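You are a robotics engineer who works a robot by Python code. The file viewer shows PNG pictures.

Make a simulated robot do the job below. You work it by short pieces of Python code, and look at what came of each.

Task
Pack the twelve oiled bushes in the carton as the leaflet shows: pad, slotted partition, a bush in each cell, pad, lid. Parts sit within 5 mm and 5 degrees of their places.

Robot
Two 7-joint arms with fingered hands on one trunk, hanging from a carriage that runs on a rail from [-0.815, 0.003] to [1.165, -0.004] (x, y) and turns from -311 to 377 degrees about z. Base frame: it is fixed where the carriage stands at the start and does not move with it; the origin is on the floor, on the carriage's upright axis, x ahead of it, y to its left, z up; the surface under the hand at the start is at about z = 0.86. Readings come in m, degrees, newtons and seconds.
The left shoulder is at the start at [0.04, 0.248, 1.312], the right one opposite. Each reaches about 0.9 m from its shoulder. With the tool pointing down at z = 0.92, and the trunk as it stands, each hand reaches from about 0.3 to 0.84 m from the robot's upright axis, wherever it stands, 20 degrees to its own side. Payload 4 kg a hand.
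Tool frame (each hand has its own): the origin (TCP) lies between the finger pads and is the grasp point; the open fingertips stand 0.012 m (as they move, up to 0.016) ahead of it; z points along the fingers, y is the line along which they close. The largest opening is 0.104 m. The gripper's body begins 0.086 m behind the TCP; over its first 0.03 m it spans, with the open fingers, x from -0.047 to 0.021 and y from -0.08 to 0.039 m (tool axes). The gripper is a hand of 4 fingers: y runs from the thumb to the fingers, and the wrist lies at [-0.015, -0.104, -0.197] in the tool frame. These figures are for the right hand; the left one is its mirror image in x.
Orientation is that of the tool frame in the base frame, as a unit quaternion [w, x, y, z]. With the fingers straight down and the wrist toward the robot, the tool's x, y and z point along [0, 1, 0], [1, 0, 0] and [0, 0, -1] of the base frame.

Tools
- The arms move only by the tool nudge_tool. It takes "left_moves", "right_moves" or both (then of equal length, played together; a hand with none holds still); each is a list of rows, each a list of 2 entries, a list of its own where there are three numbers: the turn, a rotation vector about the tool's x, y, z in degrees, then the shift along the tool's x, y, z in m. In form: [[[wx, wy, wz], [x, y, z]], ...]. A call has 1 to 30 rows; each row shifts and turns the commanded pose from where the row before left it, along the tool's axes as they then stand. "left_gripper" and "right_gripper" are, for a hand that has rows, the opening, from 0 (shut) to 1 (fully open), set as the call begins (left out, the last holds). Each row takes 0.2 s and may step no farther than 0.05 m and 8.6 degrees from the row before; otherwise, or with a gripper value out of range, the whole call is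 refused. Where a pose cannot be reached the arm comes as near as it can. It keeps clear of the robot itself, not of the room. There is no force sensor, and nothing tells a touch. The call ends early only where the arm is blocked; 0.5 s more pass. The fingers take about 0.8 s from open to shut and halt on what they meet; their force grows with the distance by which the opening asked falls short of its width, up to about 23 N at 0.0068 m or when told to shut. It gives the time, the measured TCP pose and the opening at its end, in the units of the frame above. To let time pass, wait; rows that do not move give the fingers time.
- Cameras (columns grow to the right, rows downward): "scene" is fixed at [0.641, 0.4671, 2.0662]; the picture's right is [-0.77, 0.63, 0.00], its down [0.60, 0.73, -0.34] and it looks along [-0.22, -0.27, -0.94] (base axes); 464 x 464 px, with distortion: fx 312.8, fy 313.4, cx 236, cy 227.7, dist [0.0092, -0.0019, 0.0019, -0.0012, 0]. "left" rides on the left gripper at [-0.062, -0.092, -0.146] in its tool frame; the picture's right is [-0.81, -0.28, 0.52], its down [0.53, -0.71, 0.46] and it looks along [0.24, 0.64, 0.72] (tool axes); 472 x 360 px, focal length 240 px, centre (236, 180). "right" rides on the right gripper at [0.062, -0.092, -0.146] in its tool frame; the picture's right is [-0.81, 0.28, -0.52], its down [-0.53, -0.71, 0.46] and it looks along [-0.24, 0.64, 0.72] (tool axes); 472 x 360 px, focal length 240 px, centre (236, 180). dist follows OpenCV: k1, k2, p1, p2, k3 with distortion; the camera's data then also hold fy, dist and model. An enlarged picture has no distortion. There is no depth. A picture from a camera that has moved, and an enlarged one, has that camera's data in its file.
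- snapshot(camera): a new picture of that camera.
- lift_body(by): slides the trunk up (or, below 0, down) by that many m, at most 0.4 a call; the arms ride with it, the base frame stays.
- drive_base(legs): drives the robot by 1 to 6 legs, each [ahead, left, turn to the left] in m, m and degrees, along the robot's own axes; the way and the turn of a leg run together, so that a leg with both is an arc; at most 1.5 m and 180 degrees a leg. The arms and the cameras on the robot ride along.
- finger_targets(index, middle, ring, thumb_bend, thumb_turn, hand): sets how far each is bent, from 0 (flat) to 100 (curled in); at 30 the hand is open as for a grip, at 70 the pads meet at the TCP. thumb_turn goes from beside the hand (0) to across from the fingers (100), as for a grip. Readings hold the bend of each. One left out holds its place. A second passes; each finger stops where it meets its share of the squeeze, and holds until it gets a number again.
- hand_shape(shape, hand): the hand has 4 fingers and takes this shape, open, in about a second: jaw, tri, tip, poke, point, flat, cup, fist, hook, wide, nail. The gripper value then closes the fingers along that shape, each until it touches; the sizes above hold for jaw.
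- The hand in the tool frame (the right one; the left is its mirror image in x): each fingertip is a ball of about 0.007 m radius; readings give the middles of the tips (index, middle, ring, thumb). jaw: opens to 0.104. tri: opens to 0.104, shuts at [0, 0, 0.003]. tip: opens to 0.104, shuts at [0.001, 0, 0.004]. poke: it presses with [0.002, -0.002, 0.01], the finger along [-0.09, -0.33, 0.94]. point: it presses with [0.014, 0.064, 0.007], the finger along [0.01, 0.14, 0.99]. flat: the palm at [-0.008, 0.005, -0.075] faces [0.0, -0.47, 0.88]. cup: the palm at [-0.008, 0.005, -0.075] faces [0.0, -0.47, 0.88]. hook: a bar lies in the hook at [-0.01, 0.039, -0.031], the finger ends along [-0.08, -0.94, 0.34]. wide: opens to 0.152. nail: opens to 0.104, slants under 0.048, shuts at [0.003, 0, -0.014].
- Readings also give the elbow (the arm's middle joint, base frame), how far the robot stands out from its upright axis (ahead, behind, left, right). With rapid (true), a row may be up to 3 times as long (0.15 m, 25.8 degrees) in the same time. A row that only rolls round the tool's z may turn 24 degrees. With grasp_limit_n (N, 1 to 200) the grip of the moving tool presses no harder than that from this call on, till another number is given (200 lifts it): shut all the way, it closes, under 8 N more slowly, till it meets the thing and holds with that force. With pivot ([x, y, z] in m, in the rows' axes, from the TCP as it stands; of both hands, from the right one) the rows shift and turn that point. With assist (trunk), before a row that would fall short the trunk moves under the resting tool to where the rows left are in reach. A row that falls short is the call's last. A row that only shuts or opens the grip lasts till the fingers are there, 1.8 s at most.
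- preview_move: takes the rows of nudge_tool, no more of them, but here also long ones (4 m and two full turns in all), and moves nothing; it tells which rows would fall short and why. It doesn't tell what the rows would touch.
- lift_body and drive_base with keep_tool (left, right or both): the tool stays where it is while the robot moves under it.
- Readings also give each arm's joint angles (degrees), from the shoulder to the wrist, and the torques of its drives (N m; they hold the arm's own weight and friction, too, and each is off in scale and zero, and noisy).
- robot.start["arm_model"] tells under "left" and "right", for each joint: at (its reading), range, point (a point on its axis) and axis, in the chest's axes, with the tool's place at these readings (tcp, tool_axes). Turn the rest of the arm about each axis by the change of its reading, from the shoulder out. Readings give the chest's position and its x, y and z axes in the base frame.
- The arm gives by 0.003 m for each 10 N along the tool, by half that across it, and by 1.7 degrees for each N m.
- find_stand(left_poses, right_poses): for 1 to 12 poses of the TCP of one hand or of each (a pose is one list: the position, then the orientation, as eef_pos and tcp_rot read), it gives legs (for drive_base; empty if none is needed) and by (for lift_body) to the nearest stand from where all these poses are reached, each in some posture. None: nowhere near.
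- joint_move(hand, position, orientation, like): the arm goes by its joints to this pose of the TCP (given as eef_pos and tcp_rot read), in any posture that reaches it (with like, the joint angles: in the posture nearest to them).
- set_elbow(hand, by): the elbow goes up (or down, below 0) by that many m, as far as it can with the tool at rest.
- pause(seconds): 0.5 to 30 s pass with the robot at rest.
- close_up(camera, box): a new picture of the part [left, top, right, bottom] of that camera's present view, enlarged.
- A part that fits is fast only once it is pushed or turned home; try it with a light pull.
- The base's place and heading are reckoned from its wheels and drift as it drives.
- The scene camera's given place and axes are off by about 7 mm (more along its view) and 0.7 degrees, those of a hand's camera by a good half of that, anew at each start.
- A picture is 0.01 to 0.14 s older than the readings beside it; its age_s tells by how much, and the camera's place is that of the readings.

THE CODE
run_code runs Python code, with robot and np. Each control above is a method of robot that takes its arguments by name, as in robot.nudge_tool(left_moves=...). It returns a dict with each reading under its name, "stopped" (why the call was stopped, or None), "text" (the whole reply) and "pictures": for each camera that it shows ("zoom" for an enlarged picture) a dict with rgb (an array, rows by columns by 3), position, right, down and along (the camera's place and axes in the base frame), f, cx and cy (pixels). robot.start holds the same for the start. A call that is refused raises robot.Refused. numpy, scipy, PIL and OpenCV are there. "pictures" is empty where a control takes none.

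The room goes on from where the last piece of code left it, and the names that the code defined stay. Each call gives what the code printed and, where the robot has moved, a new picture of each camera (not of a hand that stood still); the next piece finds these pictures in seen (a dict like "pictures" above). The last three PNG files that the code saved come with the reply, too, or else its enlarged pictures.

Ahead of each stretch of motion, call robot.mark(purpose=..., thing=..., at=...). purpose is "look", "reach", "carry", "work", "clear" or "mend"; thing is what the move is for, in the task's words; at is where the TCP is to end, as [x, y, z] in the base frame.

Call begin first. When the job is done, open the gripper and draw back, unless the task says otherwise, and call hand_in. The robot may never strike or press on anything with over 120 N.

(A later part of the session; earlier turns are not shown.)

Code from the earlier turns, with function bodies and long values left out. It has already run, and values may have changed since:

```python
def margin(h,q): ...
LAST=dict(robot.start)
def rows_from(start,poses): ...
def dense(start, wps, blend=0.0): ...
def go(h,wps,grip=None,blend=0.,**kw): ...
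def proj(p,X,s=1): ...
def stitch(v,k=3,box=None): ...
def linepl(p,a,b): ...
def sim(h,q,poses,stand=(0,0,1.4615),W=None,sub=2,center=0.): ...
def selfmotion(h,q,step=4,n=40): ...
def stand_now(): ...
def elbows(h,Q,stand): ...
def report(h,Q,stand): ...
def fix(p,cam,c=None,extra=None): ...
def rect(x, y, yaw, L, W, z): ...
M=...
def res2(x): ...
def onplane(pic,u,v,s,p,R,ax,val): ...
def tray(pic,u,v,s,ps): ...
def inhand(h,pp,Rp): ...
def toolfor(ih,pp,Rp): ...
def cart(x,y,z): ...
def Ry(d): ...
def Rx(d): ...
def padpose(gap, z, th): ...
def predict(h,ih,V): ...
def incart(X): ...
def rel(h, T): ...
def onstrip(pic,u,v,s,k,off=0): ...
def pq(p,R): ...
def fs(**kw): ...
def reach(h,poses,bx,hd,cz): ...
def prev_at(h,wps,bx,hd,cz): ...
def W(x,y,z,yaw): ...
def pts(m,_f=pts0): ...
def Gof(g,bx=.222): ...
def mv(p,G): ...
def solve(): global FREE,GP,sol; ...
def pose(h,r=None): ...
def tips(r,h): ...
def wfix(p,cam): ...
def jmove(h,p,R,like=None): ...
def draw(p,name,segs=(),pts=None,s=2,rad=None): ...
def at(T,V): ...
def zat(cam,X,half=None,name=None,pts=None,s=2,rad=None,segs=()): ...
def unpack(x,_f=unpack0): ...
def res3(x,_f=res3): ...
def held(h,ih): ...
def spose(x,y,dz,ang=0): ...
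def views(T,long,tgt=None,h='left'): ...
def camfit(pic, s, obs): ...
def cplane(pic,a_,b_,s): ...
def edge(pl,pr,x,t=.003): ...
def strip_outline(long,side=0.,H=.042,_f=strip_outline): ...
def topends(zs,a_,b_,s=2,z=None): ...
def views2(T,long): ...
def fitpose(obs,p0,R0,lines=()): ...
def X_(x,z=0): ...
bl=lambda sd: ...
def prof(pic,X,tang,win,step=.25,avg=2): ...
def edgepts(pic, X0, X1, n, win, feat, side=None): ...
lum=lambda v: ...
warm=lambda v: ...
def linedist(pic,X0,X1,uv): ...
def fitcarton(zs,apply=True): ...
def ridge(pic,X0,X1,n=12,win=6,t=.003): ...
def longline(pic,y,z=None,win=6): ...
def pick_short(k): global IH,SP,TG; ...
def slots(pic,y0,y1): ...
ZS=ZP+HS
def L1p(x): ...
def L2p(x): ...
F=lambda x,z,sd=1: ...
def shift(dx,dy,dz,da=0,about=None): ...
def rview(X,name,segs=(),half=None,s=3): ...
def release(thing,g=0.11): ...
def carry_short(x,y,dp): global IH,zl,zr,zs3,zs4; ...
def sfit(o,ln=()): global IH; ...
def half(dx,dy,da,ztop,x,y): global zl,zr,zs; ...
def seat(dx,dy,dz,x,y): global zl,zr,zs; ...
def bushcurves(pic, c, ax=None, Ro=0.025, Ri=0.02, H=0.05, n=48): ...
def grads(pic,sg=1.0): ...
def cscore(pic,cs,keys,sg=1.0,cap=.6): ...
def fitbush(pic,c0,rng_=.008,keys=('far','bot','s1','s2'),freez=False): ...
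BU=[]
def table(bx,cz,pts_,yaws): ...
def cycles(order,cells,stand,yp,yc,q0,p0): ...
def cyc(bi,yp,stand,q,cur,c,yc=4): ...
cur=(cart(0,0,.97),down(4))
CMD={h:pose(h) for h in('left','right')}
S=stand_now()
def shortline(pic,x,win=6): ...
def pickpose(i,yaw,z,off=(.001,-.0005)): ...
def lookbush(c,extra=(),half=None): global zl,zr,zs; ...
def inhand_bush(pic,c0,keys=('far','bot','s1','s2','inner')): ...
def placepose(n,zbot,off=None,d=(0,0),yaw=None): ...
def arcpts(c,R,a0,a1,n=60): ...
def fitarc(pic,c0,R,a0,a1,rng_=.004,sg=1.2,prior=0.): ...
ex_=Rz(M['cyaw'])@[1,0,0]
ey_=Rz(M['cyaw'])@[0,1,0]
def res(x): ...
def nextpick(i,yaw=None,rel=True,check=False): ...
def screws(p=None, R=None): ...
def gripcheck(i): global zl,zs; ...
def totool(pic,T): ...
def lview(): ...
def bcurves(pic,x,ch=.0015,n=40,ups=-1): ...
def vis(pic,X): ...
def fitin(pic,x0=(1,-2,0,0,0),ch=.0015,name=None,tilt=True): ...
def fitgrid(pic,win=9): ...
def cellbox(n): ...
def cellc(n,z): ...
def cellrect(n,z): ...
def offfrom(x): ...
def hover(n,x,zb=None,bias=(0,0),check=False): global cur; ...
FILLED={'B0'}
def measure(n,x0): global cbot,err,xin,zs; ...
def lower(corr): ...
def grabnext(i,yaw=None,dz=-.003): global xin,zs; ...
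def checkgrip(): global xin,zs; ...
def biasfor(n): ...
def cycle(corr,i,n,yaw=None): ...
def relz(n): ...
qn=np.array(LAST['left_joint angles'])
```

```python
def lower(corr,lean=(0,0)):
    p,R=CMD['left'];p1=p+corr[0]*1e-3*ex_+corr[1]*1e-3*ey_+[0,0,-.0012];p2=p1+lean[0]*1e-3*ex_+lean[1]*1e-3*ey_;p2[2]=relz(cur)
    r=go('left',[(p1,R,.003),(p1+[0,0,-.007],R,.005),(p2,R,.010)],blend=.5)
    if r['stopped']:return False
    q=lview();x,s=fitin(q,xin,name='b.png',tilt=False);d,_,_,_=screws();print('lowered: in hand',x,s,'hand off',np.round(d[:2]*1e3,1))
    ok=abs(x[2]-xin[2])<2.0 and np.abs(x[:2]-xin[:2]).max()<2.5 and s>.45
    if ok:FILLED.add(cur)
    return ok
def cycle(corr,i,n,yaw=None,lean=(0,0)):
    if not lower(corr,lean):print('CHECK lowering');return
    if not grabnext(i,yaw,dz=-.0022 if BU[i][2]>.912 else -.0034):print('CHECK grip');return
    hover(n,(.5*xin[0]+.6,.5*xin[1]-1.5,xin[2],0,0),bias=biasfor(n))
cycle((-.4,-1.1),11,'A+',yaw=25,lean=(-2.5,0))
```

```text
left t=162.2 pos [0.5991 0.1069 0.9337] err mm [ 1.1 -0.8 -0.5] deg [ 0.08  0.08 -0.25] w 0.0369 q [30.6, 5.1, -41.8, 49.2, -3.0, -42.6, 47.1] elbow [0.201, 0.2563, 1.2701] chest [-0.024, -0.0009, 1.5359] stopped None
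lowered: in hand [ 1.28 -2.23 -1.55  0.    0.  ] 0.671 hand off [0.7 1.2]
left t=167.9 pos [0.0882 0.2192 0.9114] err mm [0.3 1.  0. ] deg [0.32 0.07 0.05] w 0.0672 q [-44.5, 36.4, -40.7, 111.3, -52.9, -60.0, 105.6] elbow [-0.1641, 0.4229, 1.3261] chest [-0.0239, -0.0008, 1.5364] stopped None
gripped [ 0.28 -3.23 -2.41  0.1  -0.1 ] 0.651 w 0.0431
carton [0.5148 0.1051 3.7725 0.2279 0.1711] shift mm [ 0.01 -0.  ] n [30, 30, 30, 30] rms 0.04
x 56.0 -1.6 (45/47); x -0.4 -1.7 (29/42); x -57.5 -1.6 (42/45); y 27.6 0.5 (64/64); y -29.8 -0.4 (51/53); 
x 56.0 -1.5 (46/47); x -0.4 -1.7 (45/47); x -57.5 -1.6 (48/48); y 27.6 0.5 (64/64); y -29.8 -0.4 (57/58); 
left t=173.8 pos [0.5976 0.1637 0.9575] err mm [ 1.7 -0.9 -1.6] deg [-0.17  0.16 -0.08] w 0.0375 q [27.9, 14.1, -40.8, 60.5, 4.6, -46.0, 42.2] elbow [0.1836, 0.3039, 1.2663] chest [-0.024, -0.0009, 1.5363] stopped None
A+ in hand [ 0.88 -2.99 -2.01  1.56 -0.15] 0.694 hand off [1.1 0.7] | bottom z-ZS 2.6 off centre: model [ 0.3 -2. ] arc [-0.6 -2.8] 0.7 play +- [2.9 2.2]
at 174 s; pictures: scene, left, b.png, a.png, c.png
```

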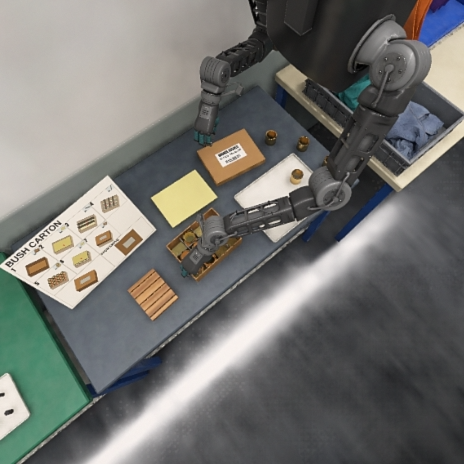

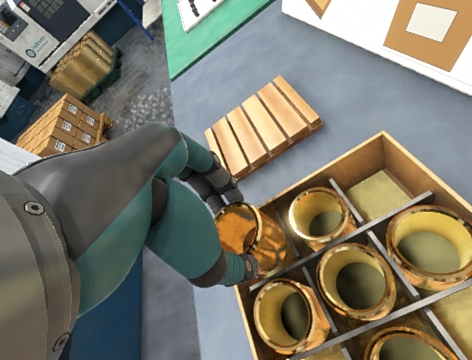

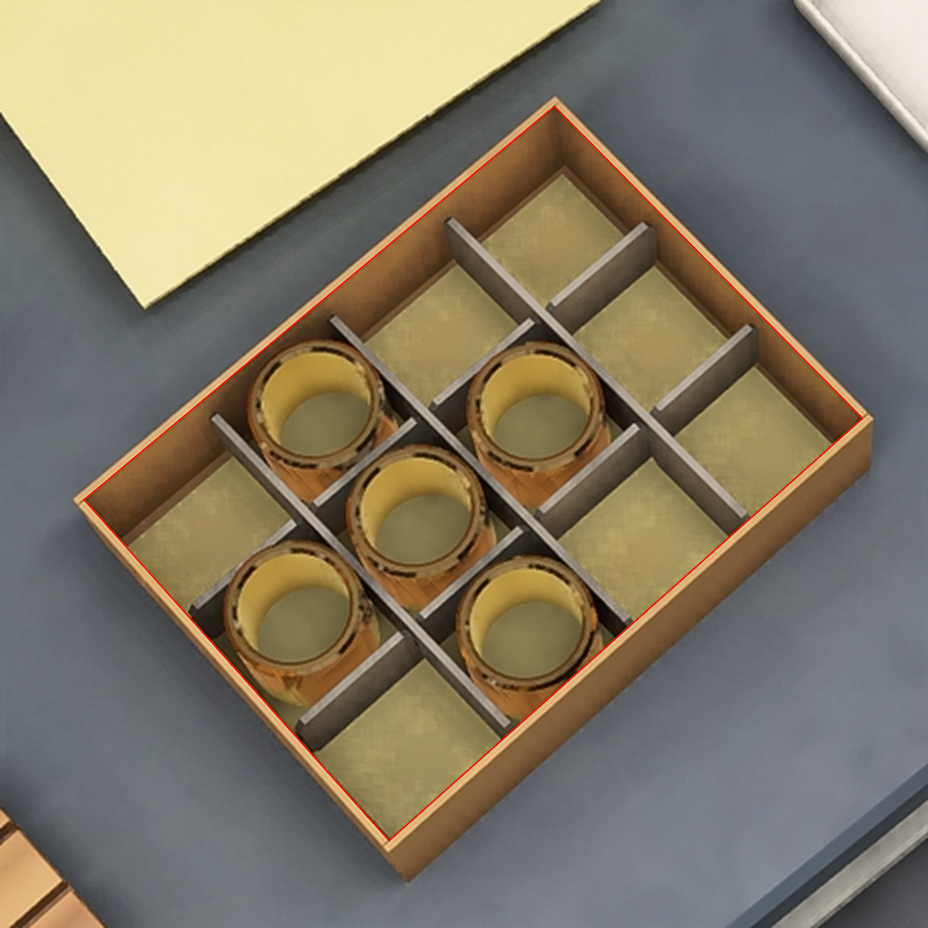

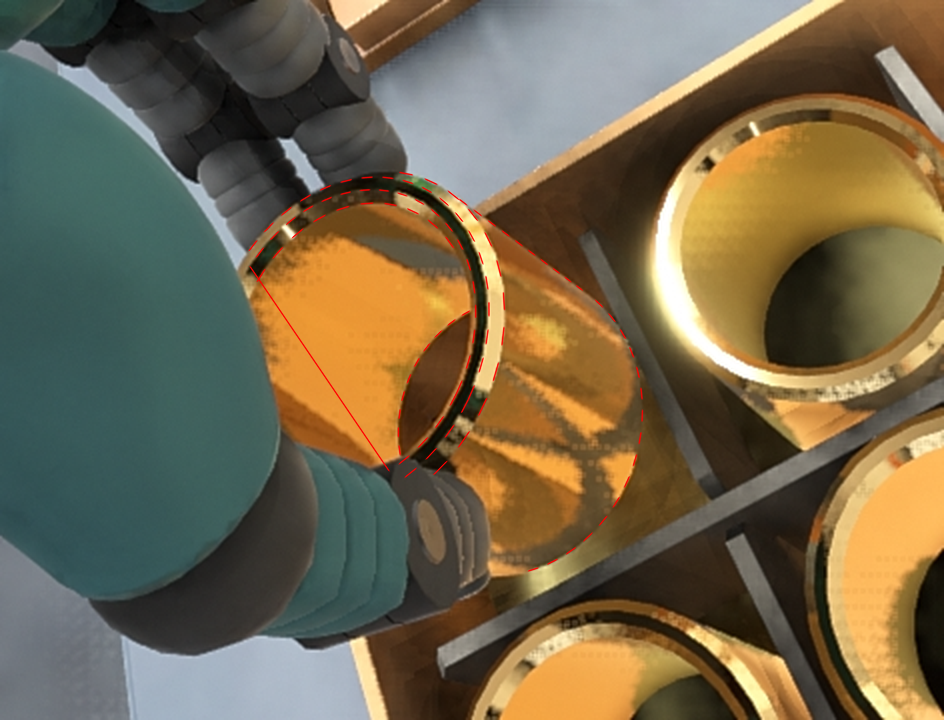

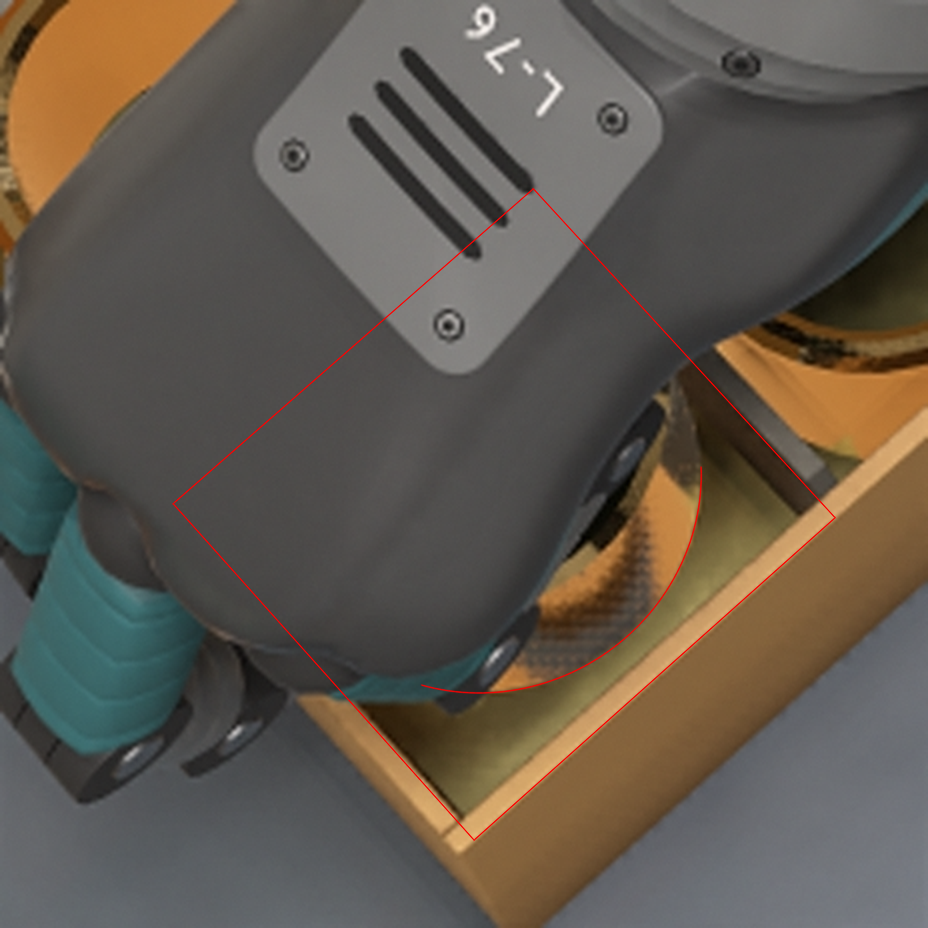

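```python
cycle((.3,2.2),4,'A-')
```

```text
left t=175.3 pos [0.5979 0.1667 0.9333] err mm [ 1.9 -0.1 -0.9] deg [-0.17  0.16 -0.08] w 0.0371 q [28.7, 12.2, -40.9, 54.0, 3.5, -41.3, 42.5] elbow [0.1884, 0.2954, 1.2667] chest [-0.024, -0.0009, 1.5363] stopped None
lowered: in hand [ 0.91 -2.95 -1.97  0.    0.  ] 0.62 hand off [1.4 1.7]
left t=181.2 pos [0.0363 0.1138 0.9124] err mm [1.1 1.7 1. ] deg [-0.17  0.16 -0.08] w 0.0676 q [-41.0, 32.2, -54.7, 106.7, -63.6, -56.7, 96.4] elbow [-0.1608, 0.3989, 1.3058] chest [-0.0239, -0.0009, 1.5364] stopped None
gripped [-0.49 -3.24 -3.19 -0.46 -0.23] 0.653 w 0.0416
carton [0.5148 0.1051 3.7735 0.2279 0.171 ] shift mm [0.01 0.01] n [30, 30, 30, 30] rms 0.03
x 56.0 -2.2 (35/39); x -0.5 -1.8 (33/45); x -57.5 -1.6 (42/45); y 27.4 0.3 (58/60); y -29.6 -0.6 (53/55); 
x 56.0 -2.2 (40/43); x -0.4 -1.8 (44/47); x -57.5 -1.6 (48/48); y 27.4 0.3 (58/61); y -29.6 -0.6 (56/57); 
left t=187.5 pos [0.6046 0.0527 0.9584] err mm [0.2 1.  0. ] deg [-0.09  0.24 -0.08] w 0.0357 q [33.0, -0.8, -41.9, 47.3, -6.2, -46.6, 49.1] elbow [0.2098, 0.2266, 1.2761] chest [-0.024, -0.0008, 1.5361] stopped None
A- in hand [-0.62 -3.12 -2.67 -0.65 -0.04] 0.709 hand off [0.8 1.7] | bottom z-ZS 2.5 off centre: model [-0.1  0.8] arc [-1.   0.6] 0.73 play +- [1.9 1.2]
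at 188 s; pictures: scene, left, b.png, a.png, c.png
```

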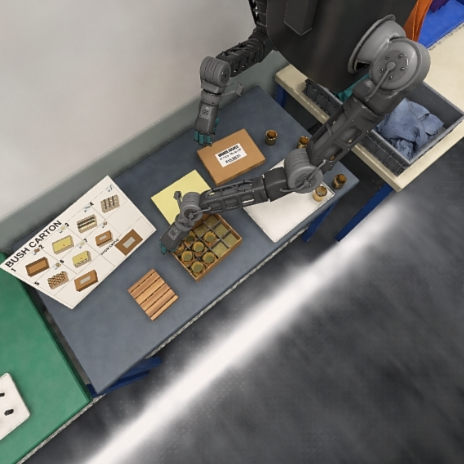

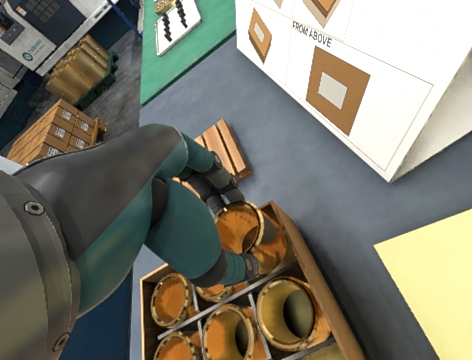

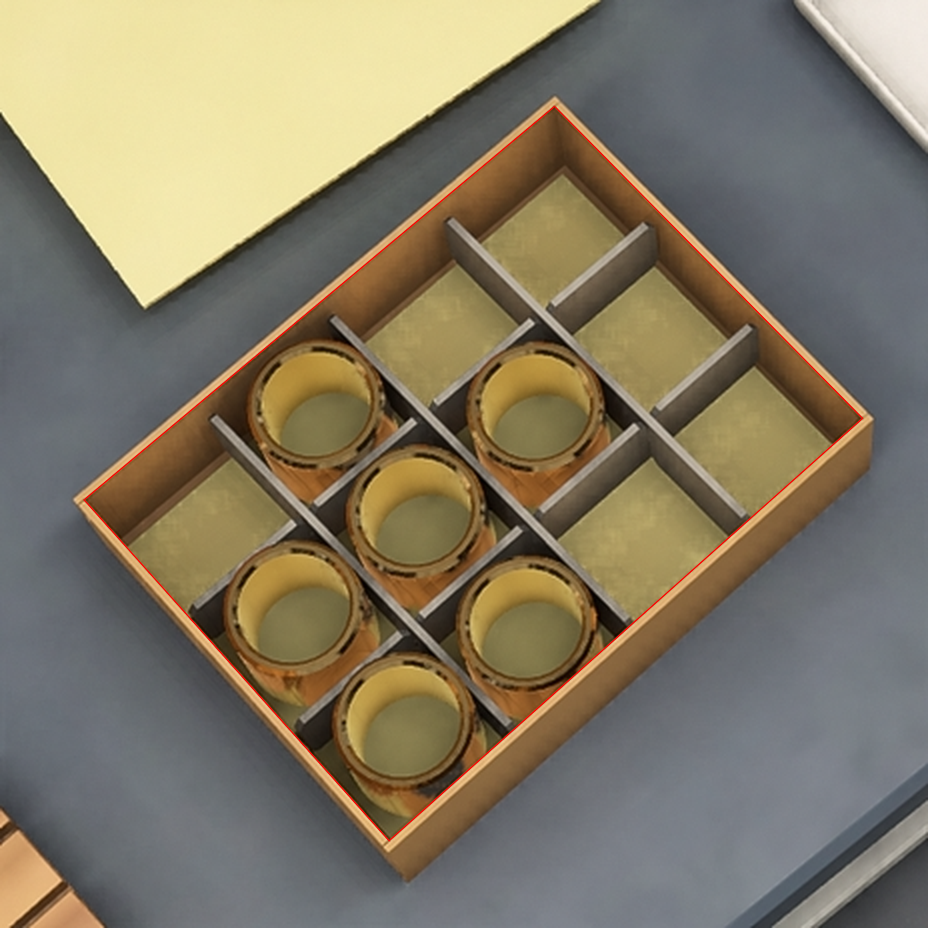

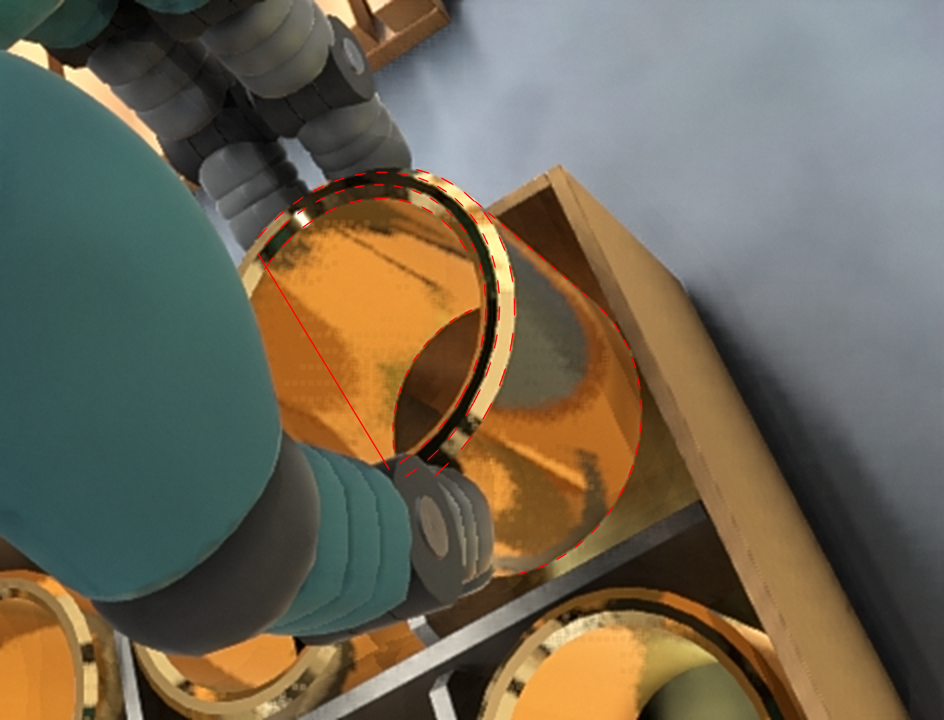

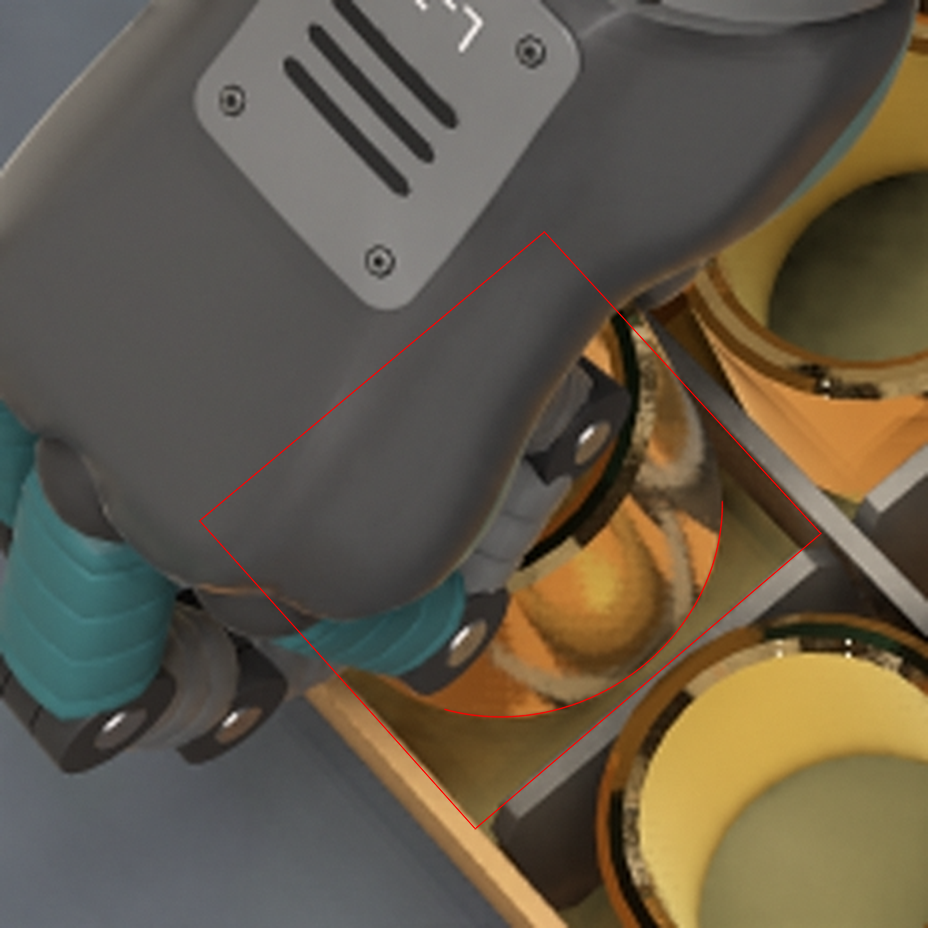

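```python
cycle((.6,-.8),10,'C+')
```

```text
left t=188.9 pos [0.6071 0.0503 0.9336] err mm [ 2.  -0.6 -0.6] deg [-0.17  0.16 -0.08] w 0.0357 q [36.9, -2.2, -48.6, 37.6, -4.0, -40.8, 54.7] elbow [0.2248, 0.213, 1.2881] chest [-0.024, -0.0008, 1.5362] stopped None
lowered: in hand [-0.9  -3.81 -3.72  0.    0.  ] 0.616 hand off [1.7 0.9]
left t=194.6 pos [0.0156 0.2332 0.9116] err mm [0.8 2.3 0.2] deg [-0.17  0.16 -0.08] w 0.0679 q [-42.6, 51.9, -55.2, 110.1, -63.9, -55.0, 113.6] elbow [-0.1214, 0.4869, 1.3594] chest [-0.0245, -0.0005, 1.5347] stopped None
gripped [-1.07 -4.69 -3.11 -0.28 -0.41] 0.592 w 0.0439
carton [0.5148 0.1051 3.7646 0.2279 0.171 ] shift mm [-0.01 -0.01] n [30, 30, 30, 30] rms 0.03
x 56.0 -2.2 (33/38); x -0.4 -1.7 (31/43); x -57.5 -1.7 (43/45); y 27.4 0.3 (57/60); y -29.6 -0.6 (54/56); 
x 56.0 -2.2 (39/43); x -0.4 -1.8 (43/47); x -57.4 -1.7 (48/48); y 27.4 0.3 (57/61); y -29.7 -0.6 (57/60); 
left t=200.4 pos [0.4833 0.1583 0.9578] err mm [ 0.4  0.9 -0.6] deg [-0.17  0.16 -0.08] w 0.0366 q [14.6, 26.8, -47.5, 87.1, -1.2, -54.4, 56.6] elbow [0.1099, 0.3745, 1.2488] chest [-0.0245, 0.0003, 1.5355] stopped None
C+ in hand [-1.03 -4.23 -2.18 -0.19 -0.59] 0.687 hand off [1.1 1.7] | bottom z-ZS 2.1 off centre: model [ 0.7 -0.8] arc [-0.1 -1.6] 0.75 play +- [2.  2.6]
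at 200 s; pictures: scene, left, b.png, a.png, c.png
```

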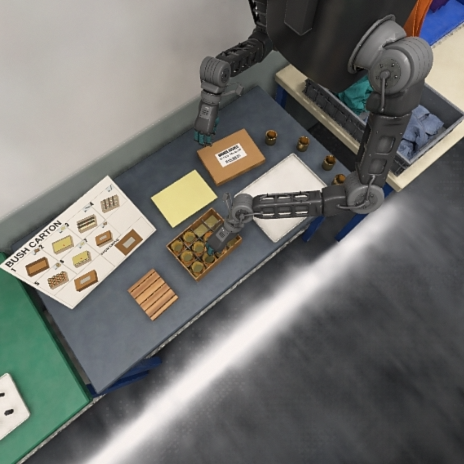

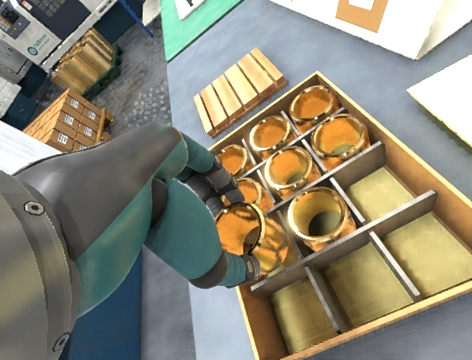

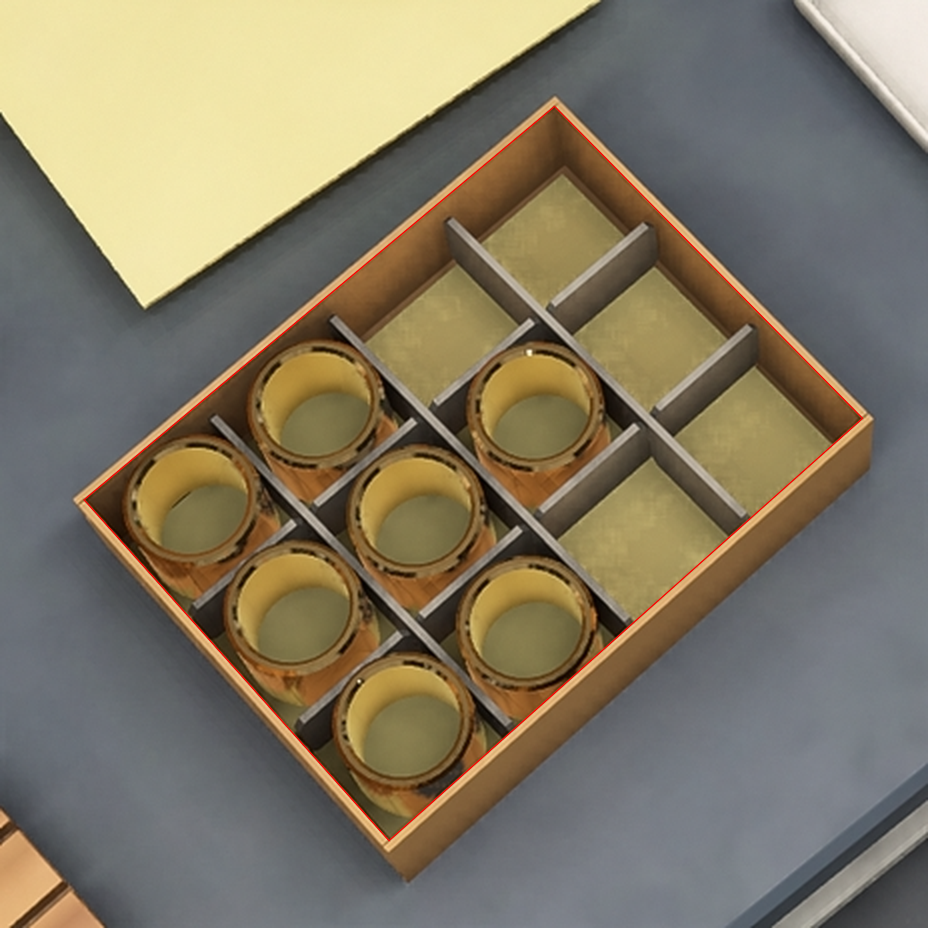

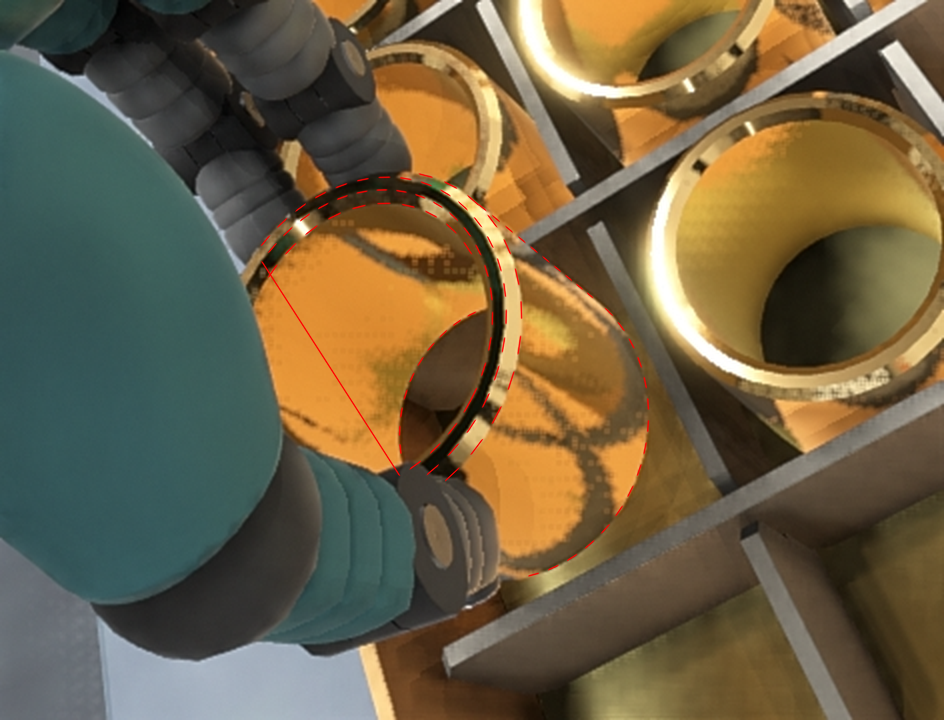

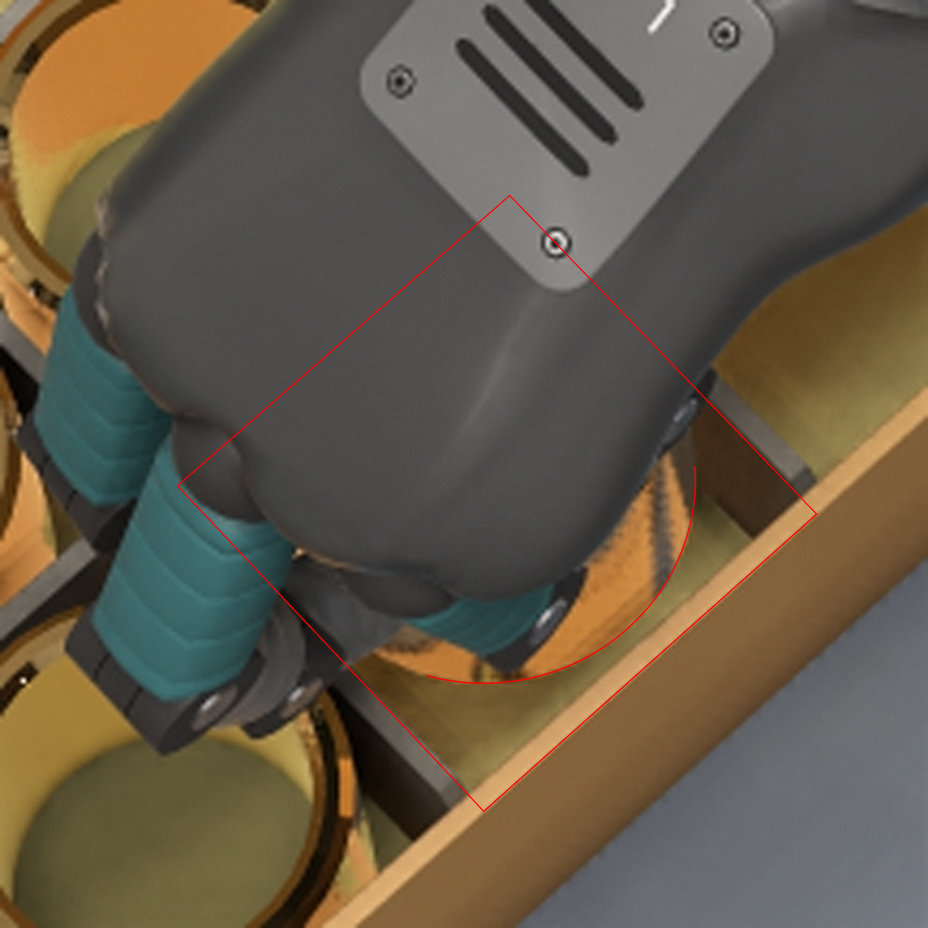

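```python
COR=np.array([-.0005,-.0012,0])
cycle((-.2,1.1),9,'D+')
```

```text
left t=201.9 pos [0.482  0.1602 0.9307] err mm [-0.6  1.7  0.3] deg [-0.17  0.16 -0.08] w 0.0366 q [14.3, 25.0, -47.8, 81.7, -3.1, -50.3, 57.4] elbow [0.1116, 0.3672, 1.2457] chest [-0.0245, 0.0002, 1.5355] stopped None
lowered: in hand [-0.85 -5.17 -3.67  0.    0.  ] 0.634 hand off [0.4 2.7]
left t=207.6 pos [-0.0869  0.2414  0.9067] err mm [ 2.1  0.8 -0.5] deg [-0.17  0.16 -0.08] w 0.0678 q [-47.4, 50.0, -62.4, 100.7, -77.7, -61.1, 127.6] elbow [-0.1429, 0.479, 1.3701] chest [-0.0243, 0.0002, 1.5359] stopped None
gripped [ 0.38 -4.13 -3.15 -0.45 -0.29] 0.7 w 0.0419
carton [0.5148 0.1051 3.7683 0.2279 0.171 ] shift mm [ 0.   -0.01] n [30, 30, 30, 30] rms 0.03
x 56.0 -2.2 (33/37); x -0.5 -1.8 (35/40); x -57.2 -2.2 (31/37); y 27.4 0.3 (57/60); y -29.6 -0.6 (54/56); 
x 56.0 -2.2 (40/44); x -0.4 -1.8 (45/47); x -57.2 -2.2 (44/44); y 27.4 0.3 (57/61); y -29.6 -0.6 (57/59); 
left t=213.9 pos [0.4279 0.1531 0.9582] err mm [ 0.9  0.2 -0.2] deg [-0.17  0.16 -0.08] w 0.0366 q [8.4, 31.2, -49.4, 96.4, -5.7, -57.1, 62.3] elbow [0.0775, 0.398, 1.2518] chest [-0.0245, 0.0003, 1.5359] stopped None
D+ in hand [ 0.84 -3.07 -2.64 -0.34 -0.71] 0.705 hand off [0.7 1.9] | bottom z-ZS 2.5 off centre: model [1.8 0.7] arc [ 1.4 -0. ] 0.78 play +- [1.3 2.7]
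at 214 s; pictures: scene, left, b.png, a.png, c.png
```

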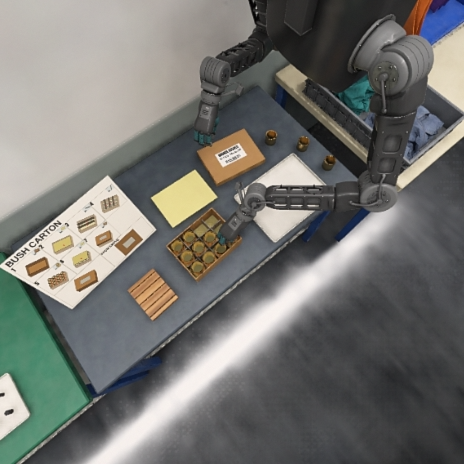

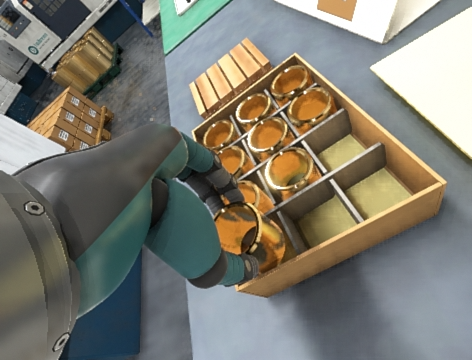

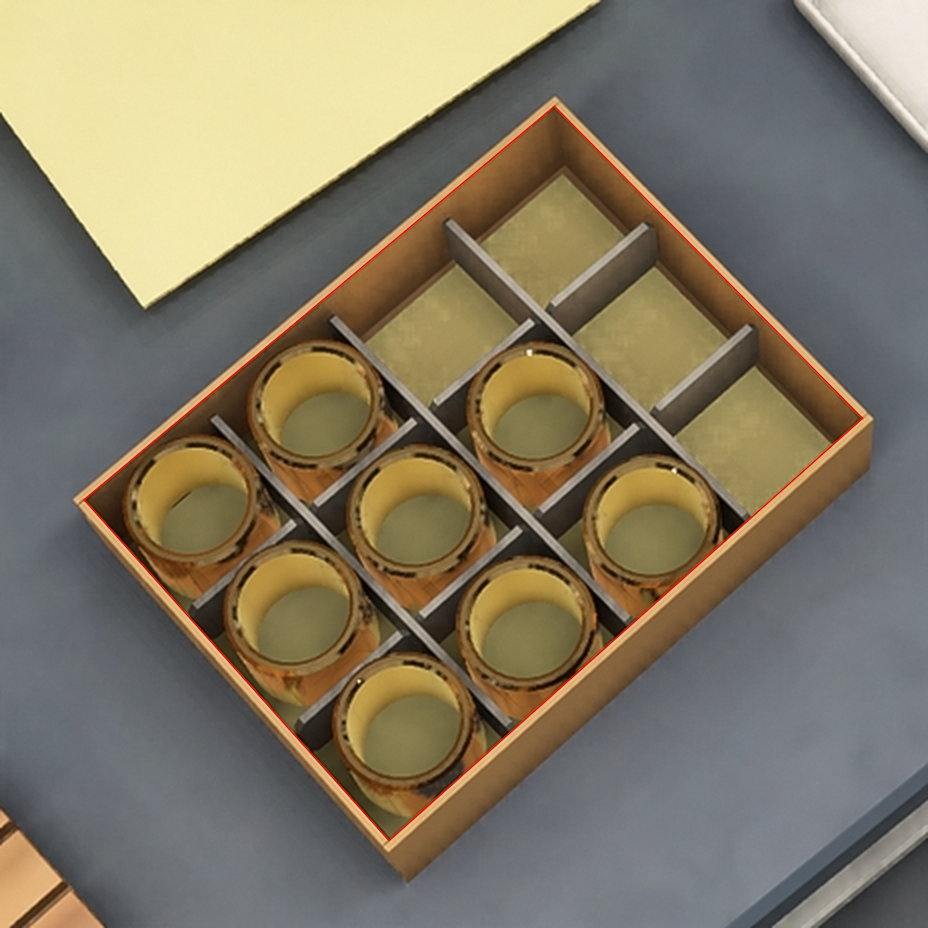

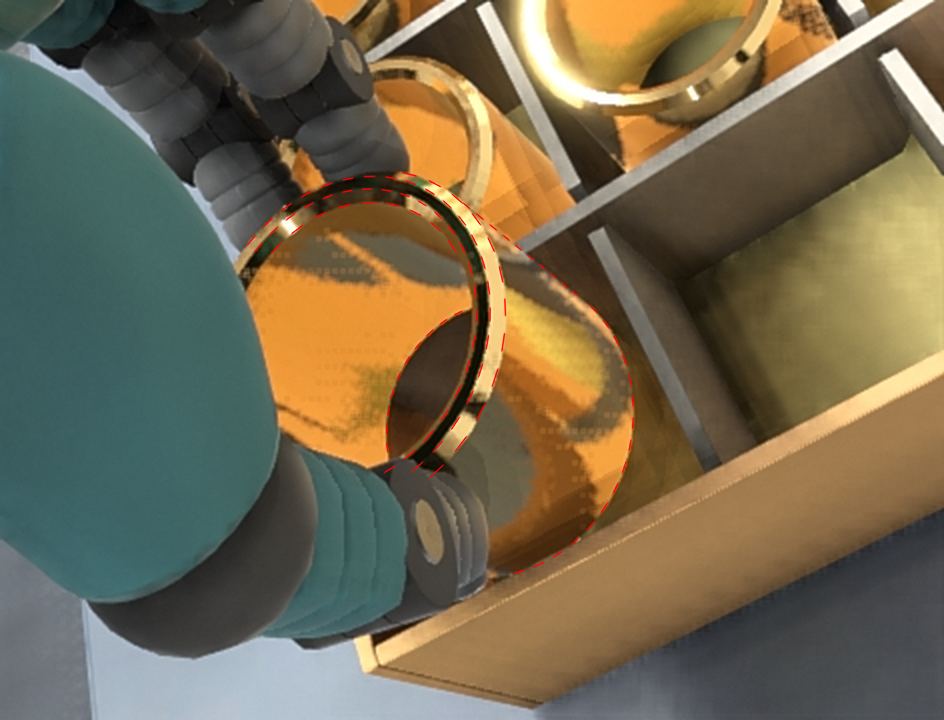

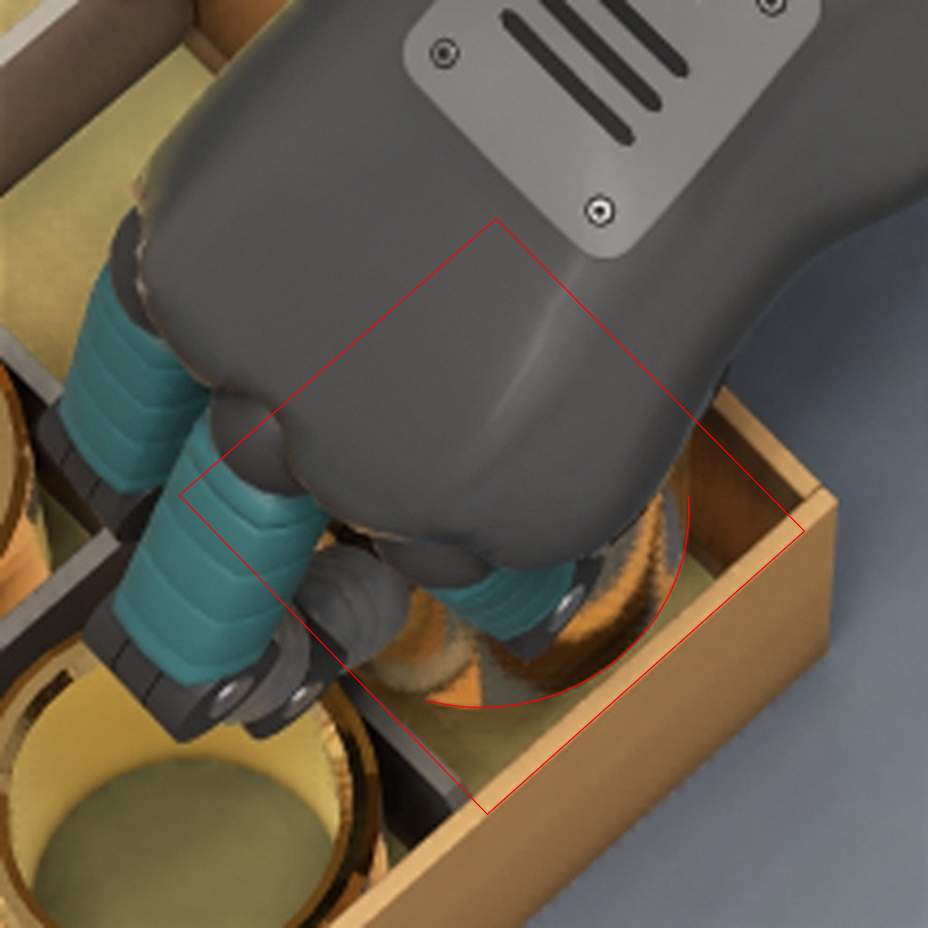

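```python
cycle((-1.6,-.6),8,'D0')
```

```text
left t=215.3 pos [0.4267 0.1542 0.9337] err mm [1.3 2.  0.7] deg [-0.17  0.16 -0.08] w 0.0366 q [8.0, 29.4, -49.8, 91.8, -7.8, -53.8, 63.3] elbow [0.0768, 0.3863, 1.2495] chest [-0.0245, 0.0003, 1.5359] stopped None
lowered: in hand [ 0.09 -4.59 -5.01  0.    0.  ] 0.621 hand off [0.4 1.7]
CHECK lowering
at 215 s; pictures: scene, left, b.png
```

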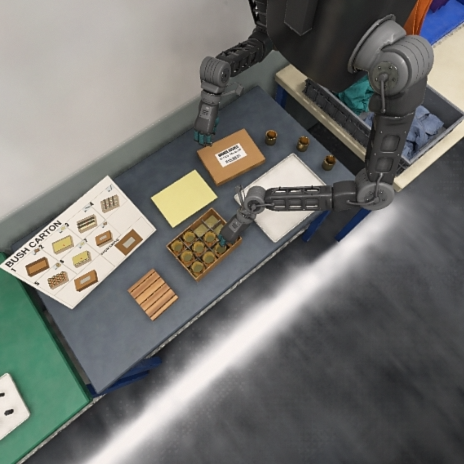

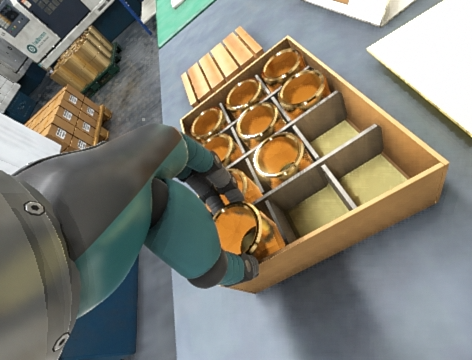

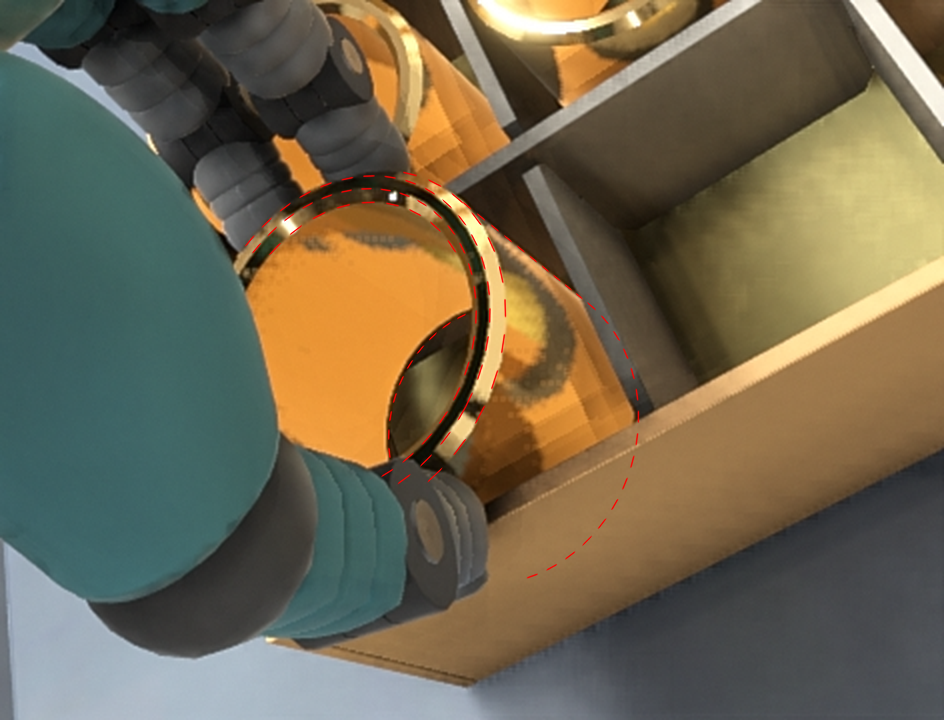

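```python
def lower(corr,lean=(0,0)):
    p,R=CMD['left'];p1=p+corr[0]*1e-3*ex_+corr[1]*1e-3*ey_+[0,0,-.0012];p2=p1+lean[0]*1e-3*ex_+lean[1]*1e-3*ey_;p2[2]=relz(cur)
    r=go('left',[(p1,R,.003),(p1+[0,0,-.007],R,.005),(p2,R,.010)],blend=.5)
    if r['stopped']:return False
    q=lview();x,s=fitin(q,xin,name='b.png',tilt=False);d,_,_,_=screws()
    du=np.linalg.norm(np.subtract(*proj(q,np.array([x[:3],xin[:3]])*1e-3)))*190/q['f']
    print('lowered: in hand',x,s,'moved in picture %.1f mm'%du,'hand off',np.round(d[:2]*1e3,1))
    ok=du<1.5 and abs(x[2]-xin[2])<3.5 and s>.45
    if ok:FILLED.add(cur)
    return ok
FILLED.add('D+')
if grabnext(8,dz=-.0034):hover('D0',(.5*xin[0]+.5,.5*xin[1]-1.5,xin[2],0,0),bias=biasfor('D0')+[-.0005,-.0003])
```

```text
left t=220.8 pos [-0.1216  0.1508  0.9073] err mm [-0.2  1.9  0.1] deg [-0.17  0.16 -0.08] w 0.0674 q [-43.5, 38.1, -71.4, 95.2, -78.3, -68.2, 121.9] elbow [-0.1659, 0.4253, 1.334] chest [-0.0247, 0.0001, 1.5374] stopped None
gripped [-1.05 -2.25 -2.62 -0.4  -0.39] 0.655 w 0.038
carton [0.5148 0.1051 3.7721 0.2279 0.171 ] shift mm [ 0.   -0.01] n [30, 30, 30, 30] rms 0.03
x 56.0 -2.2 (33/38); x -0.5 -1.8 (36/41); x -57.2 -2.3 (36/39); y 27.4 0.3 (51/55); y -29.6 -0.6 (54/56); 
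x 56.0 -2.2 (40/44); x -0.5 -1.8 (45/47); x -57.2 -2.3 (44/45); y 27.4 0.2 (58/61); y -29.6 -0.6 (57/59); 
left t=227.5 pos [0.4305 0.0993 0.9602] err mm [0.7 2.6 1.3] deg [-0.17  0.16 -0.08] w 0.0373 q [8.0, 21.8, -48.3, 93.1, -10.9, -60.4, 59.9] elbow [0.0789, 0.3412, 1.2326] chest [-0.0249, -0.0004, 1.5363] stopped None
D0 in hand [-1.34 -2.21 -2.01 -0.19 -0.3 ] 0.664 hand off [0.3 1.8] | bottom z-ZS 2.4 off centre: model [ 0.5 -0.7] arc [ 0.7 -1. ] 0.79 play +- [1.9 1.7]
at 228 s; pictures: scene, left, b.png, a.png, c.png
```

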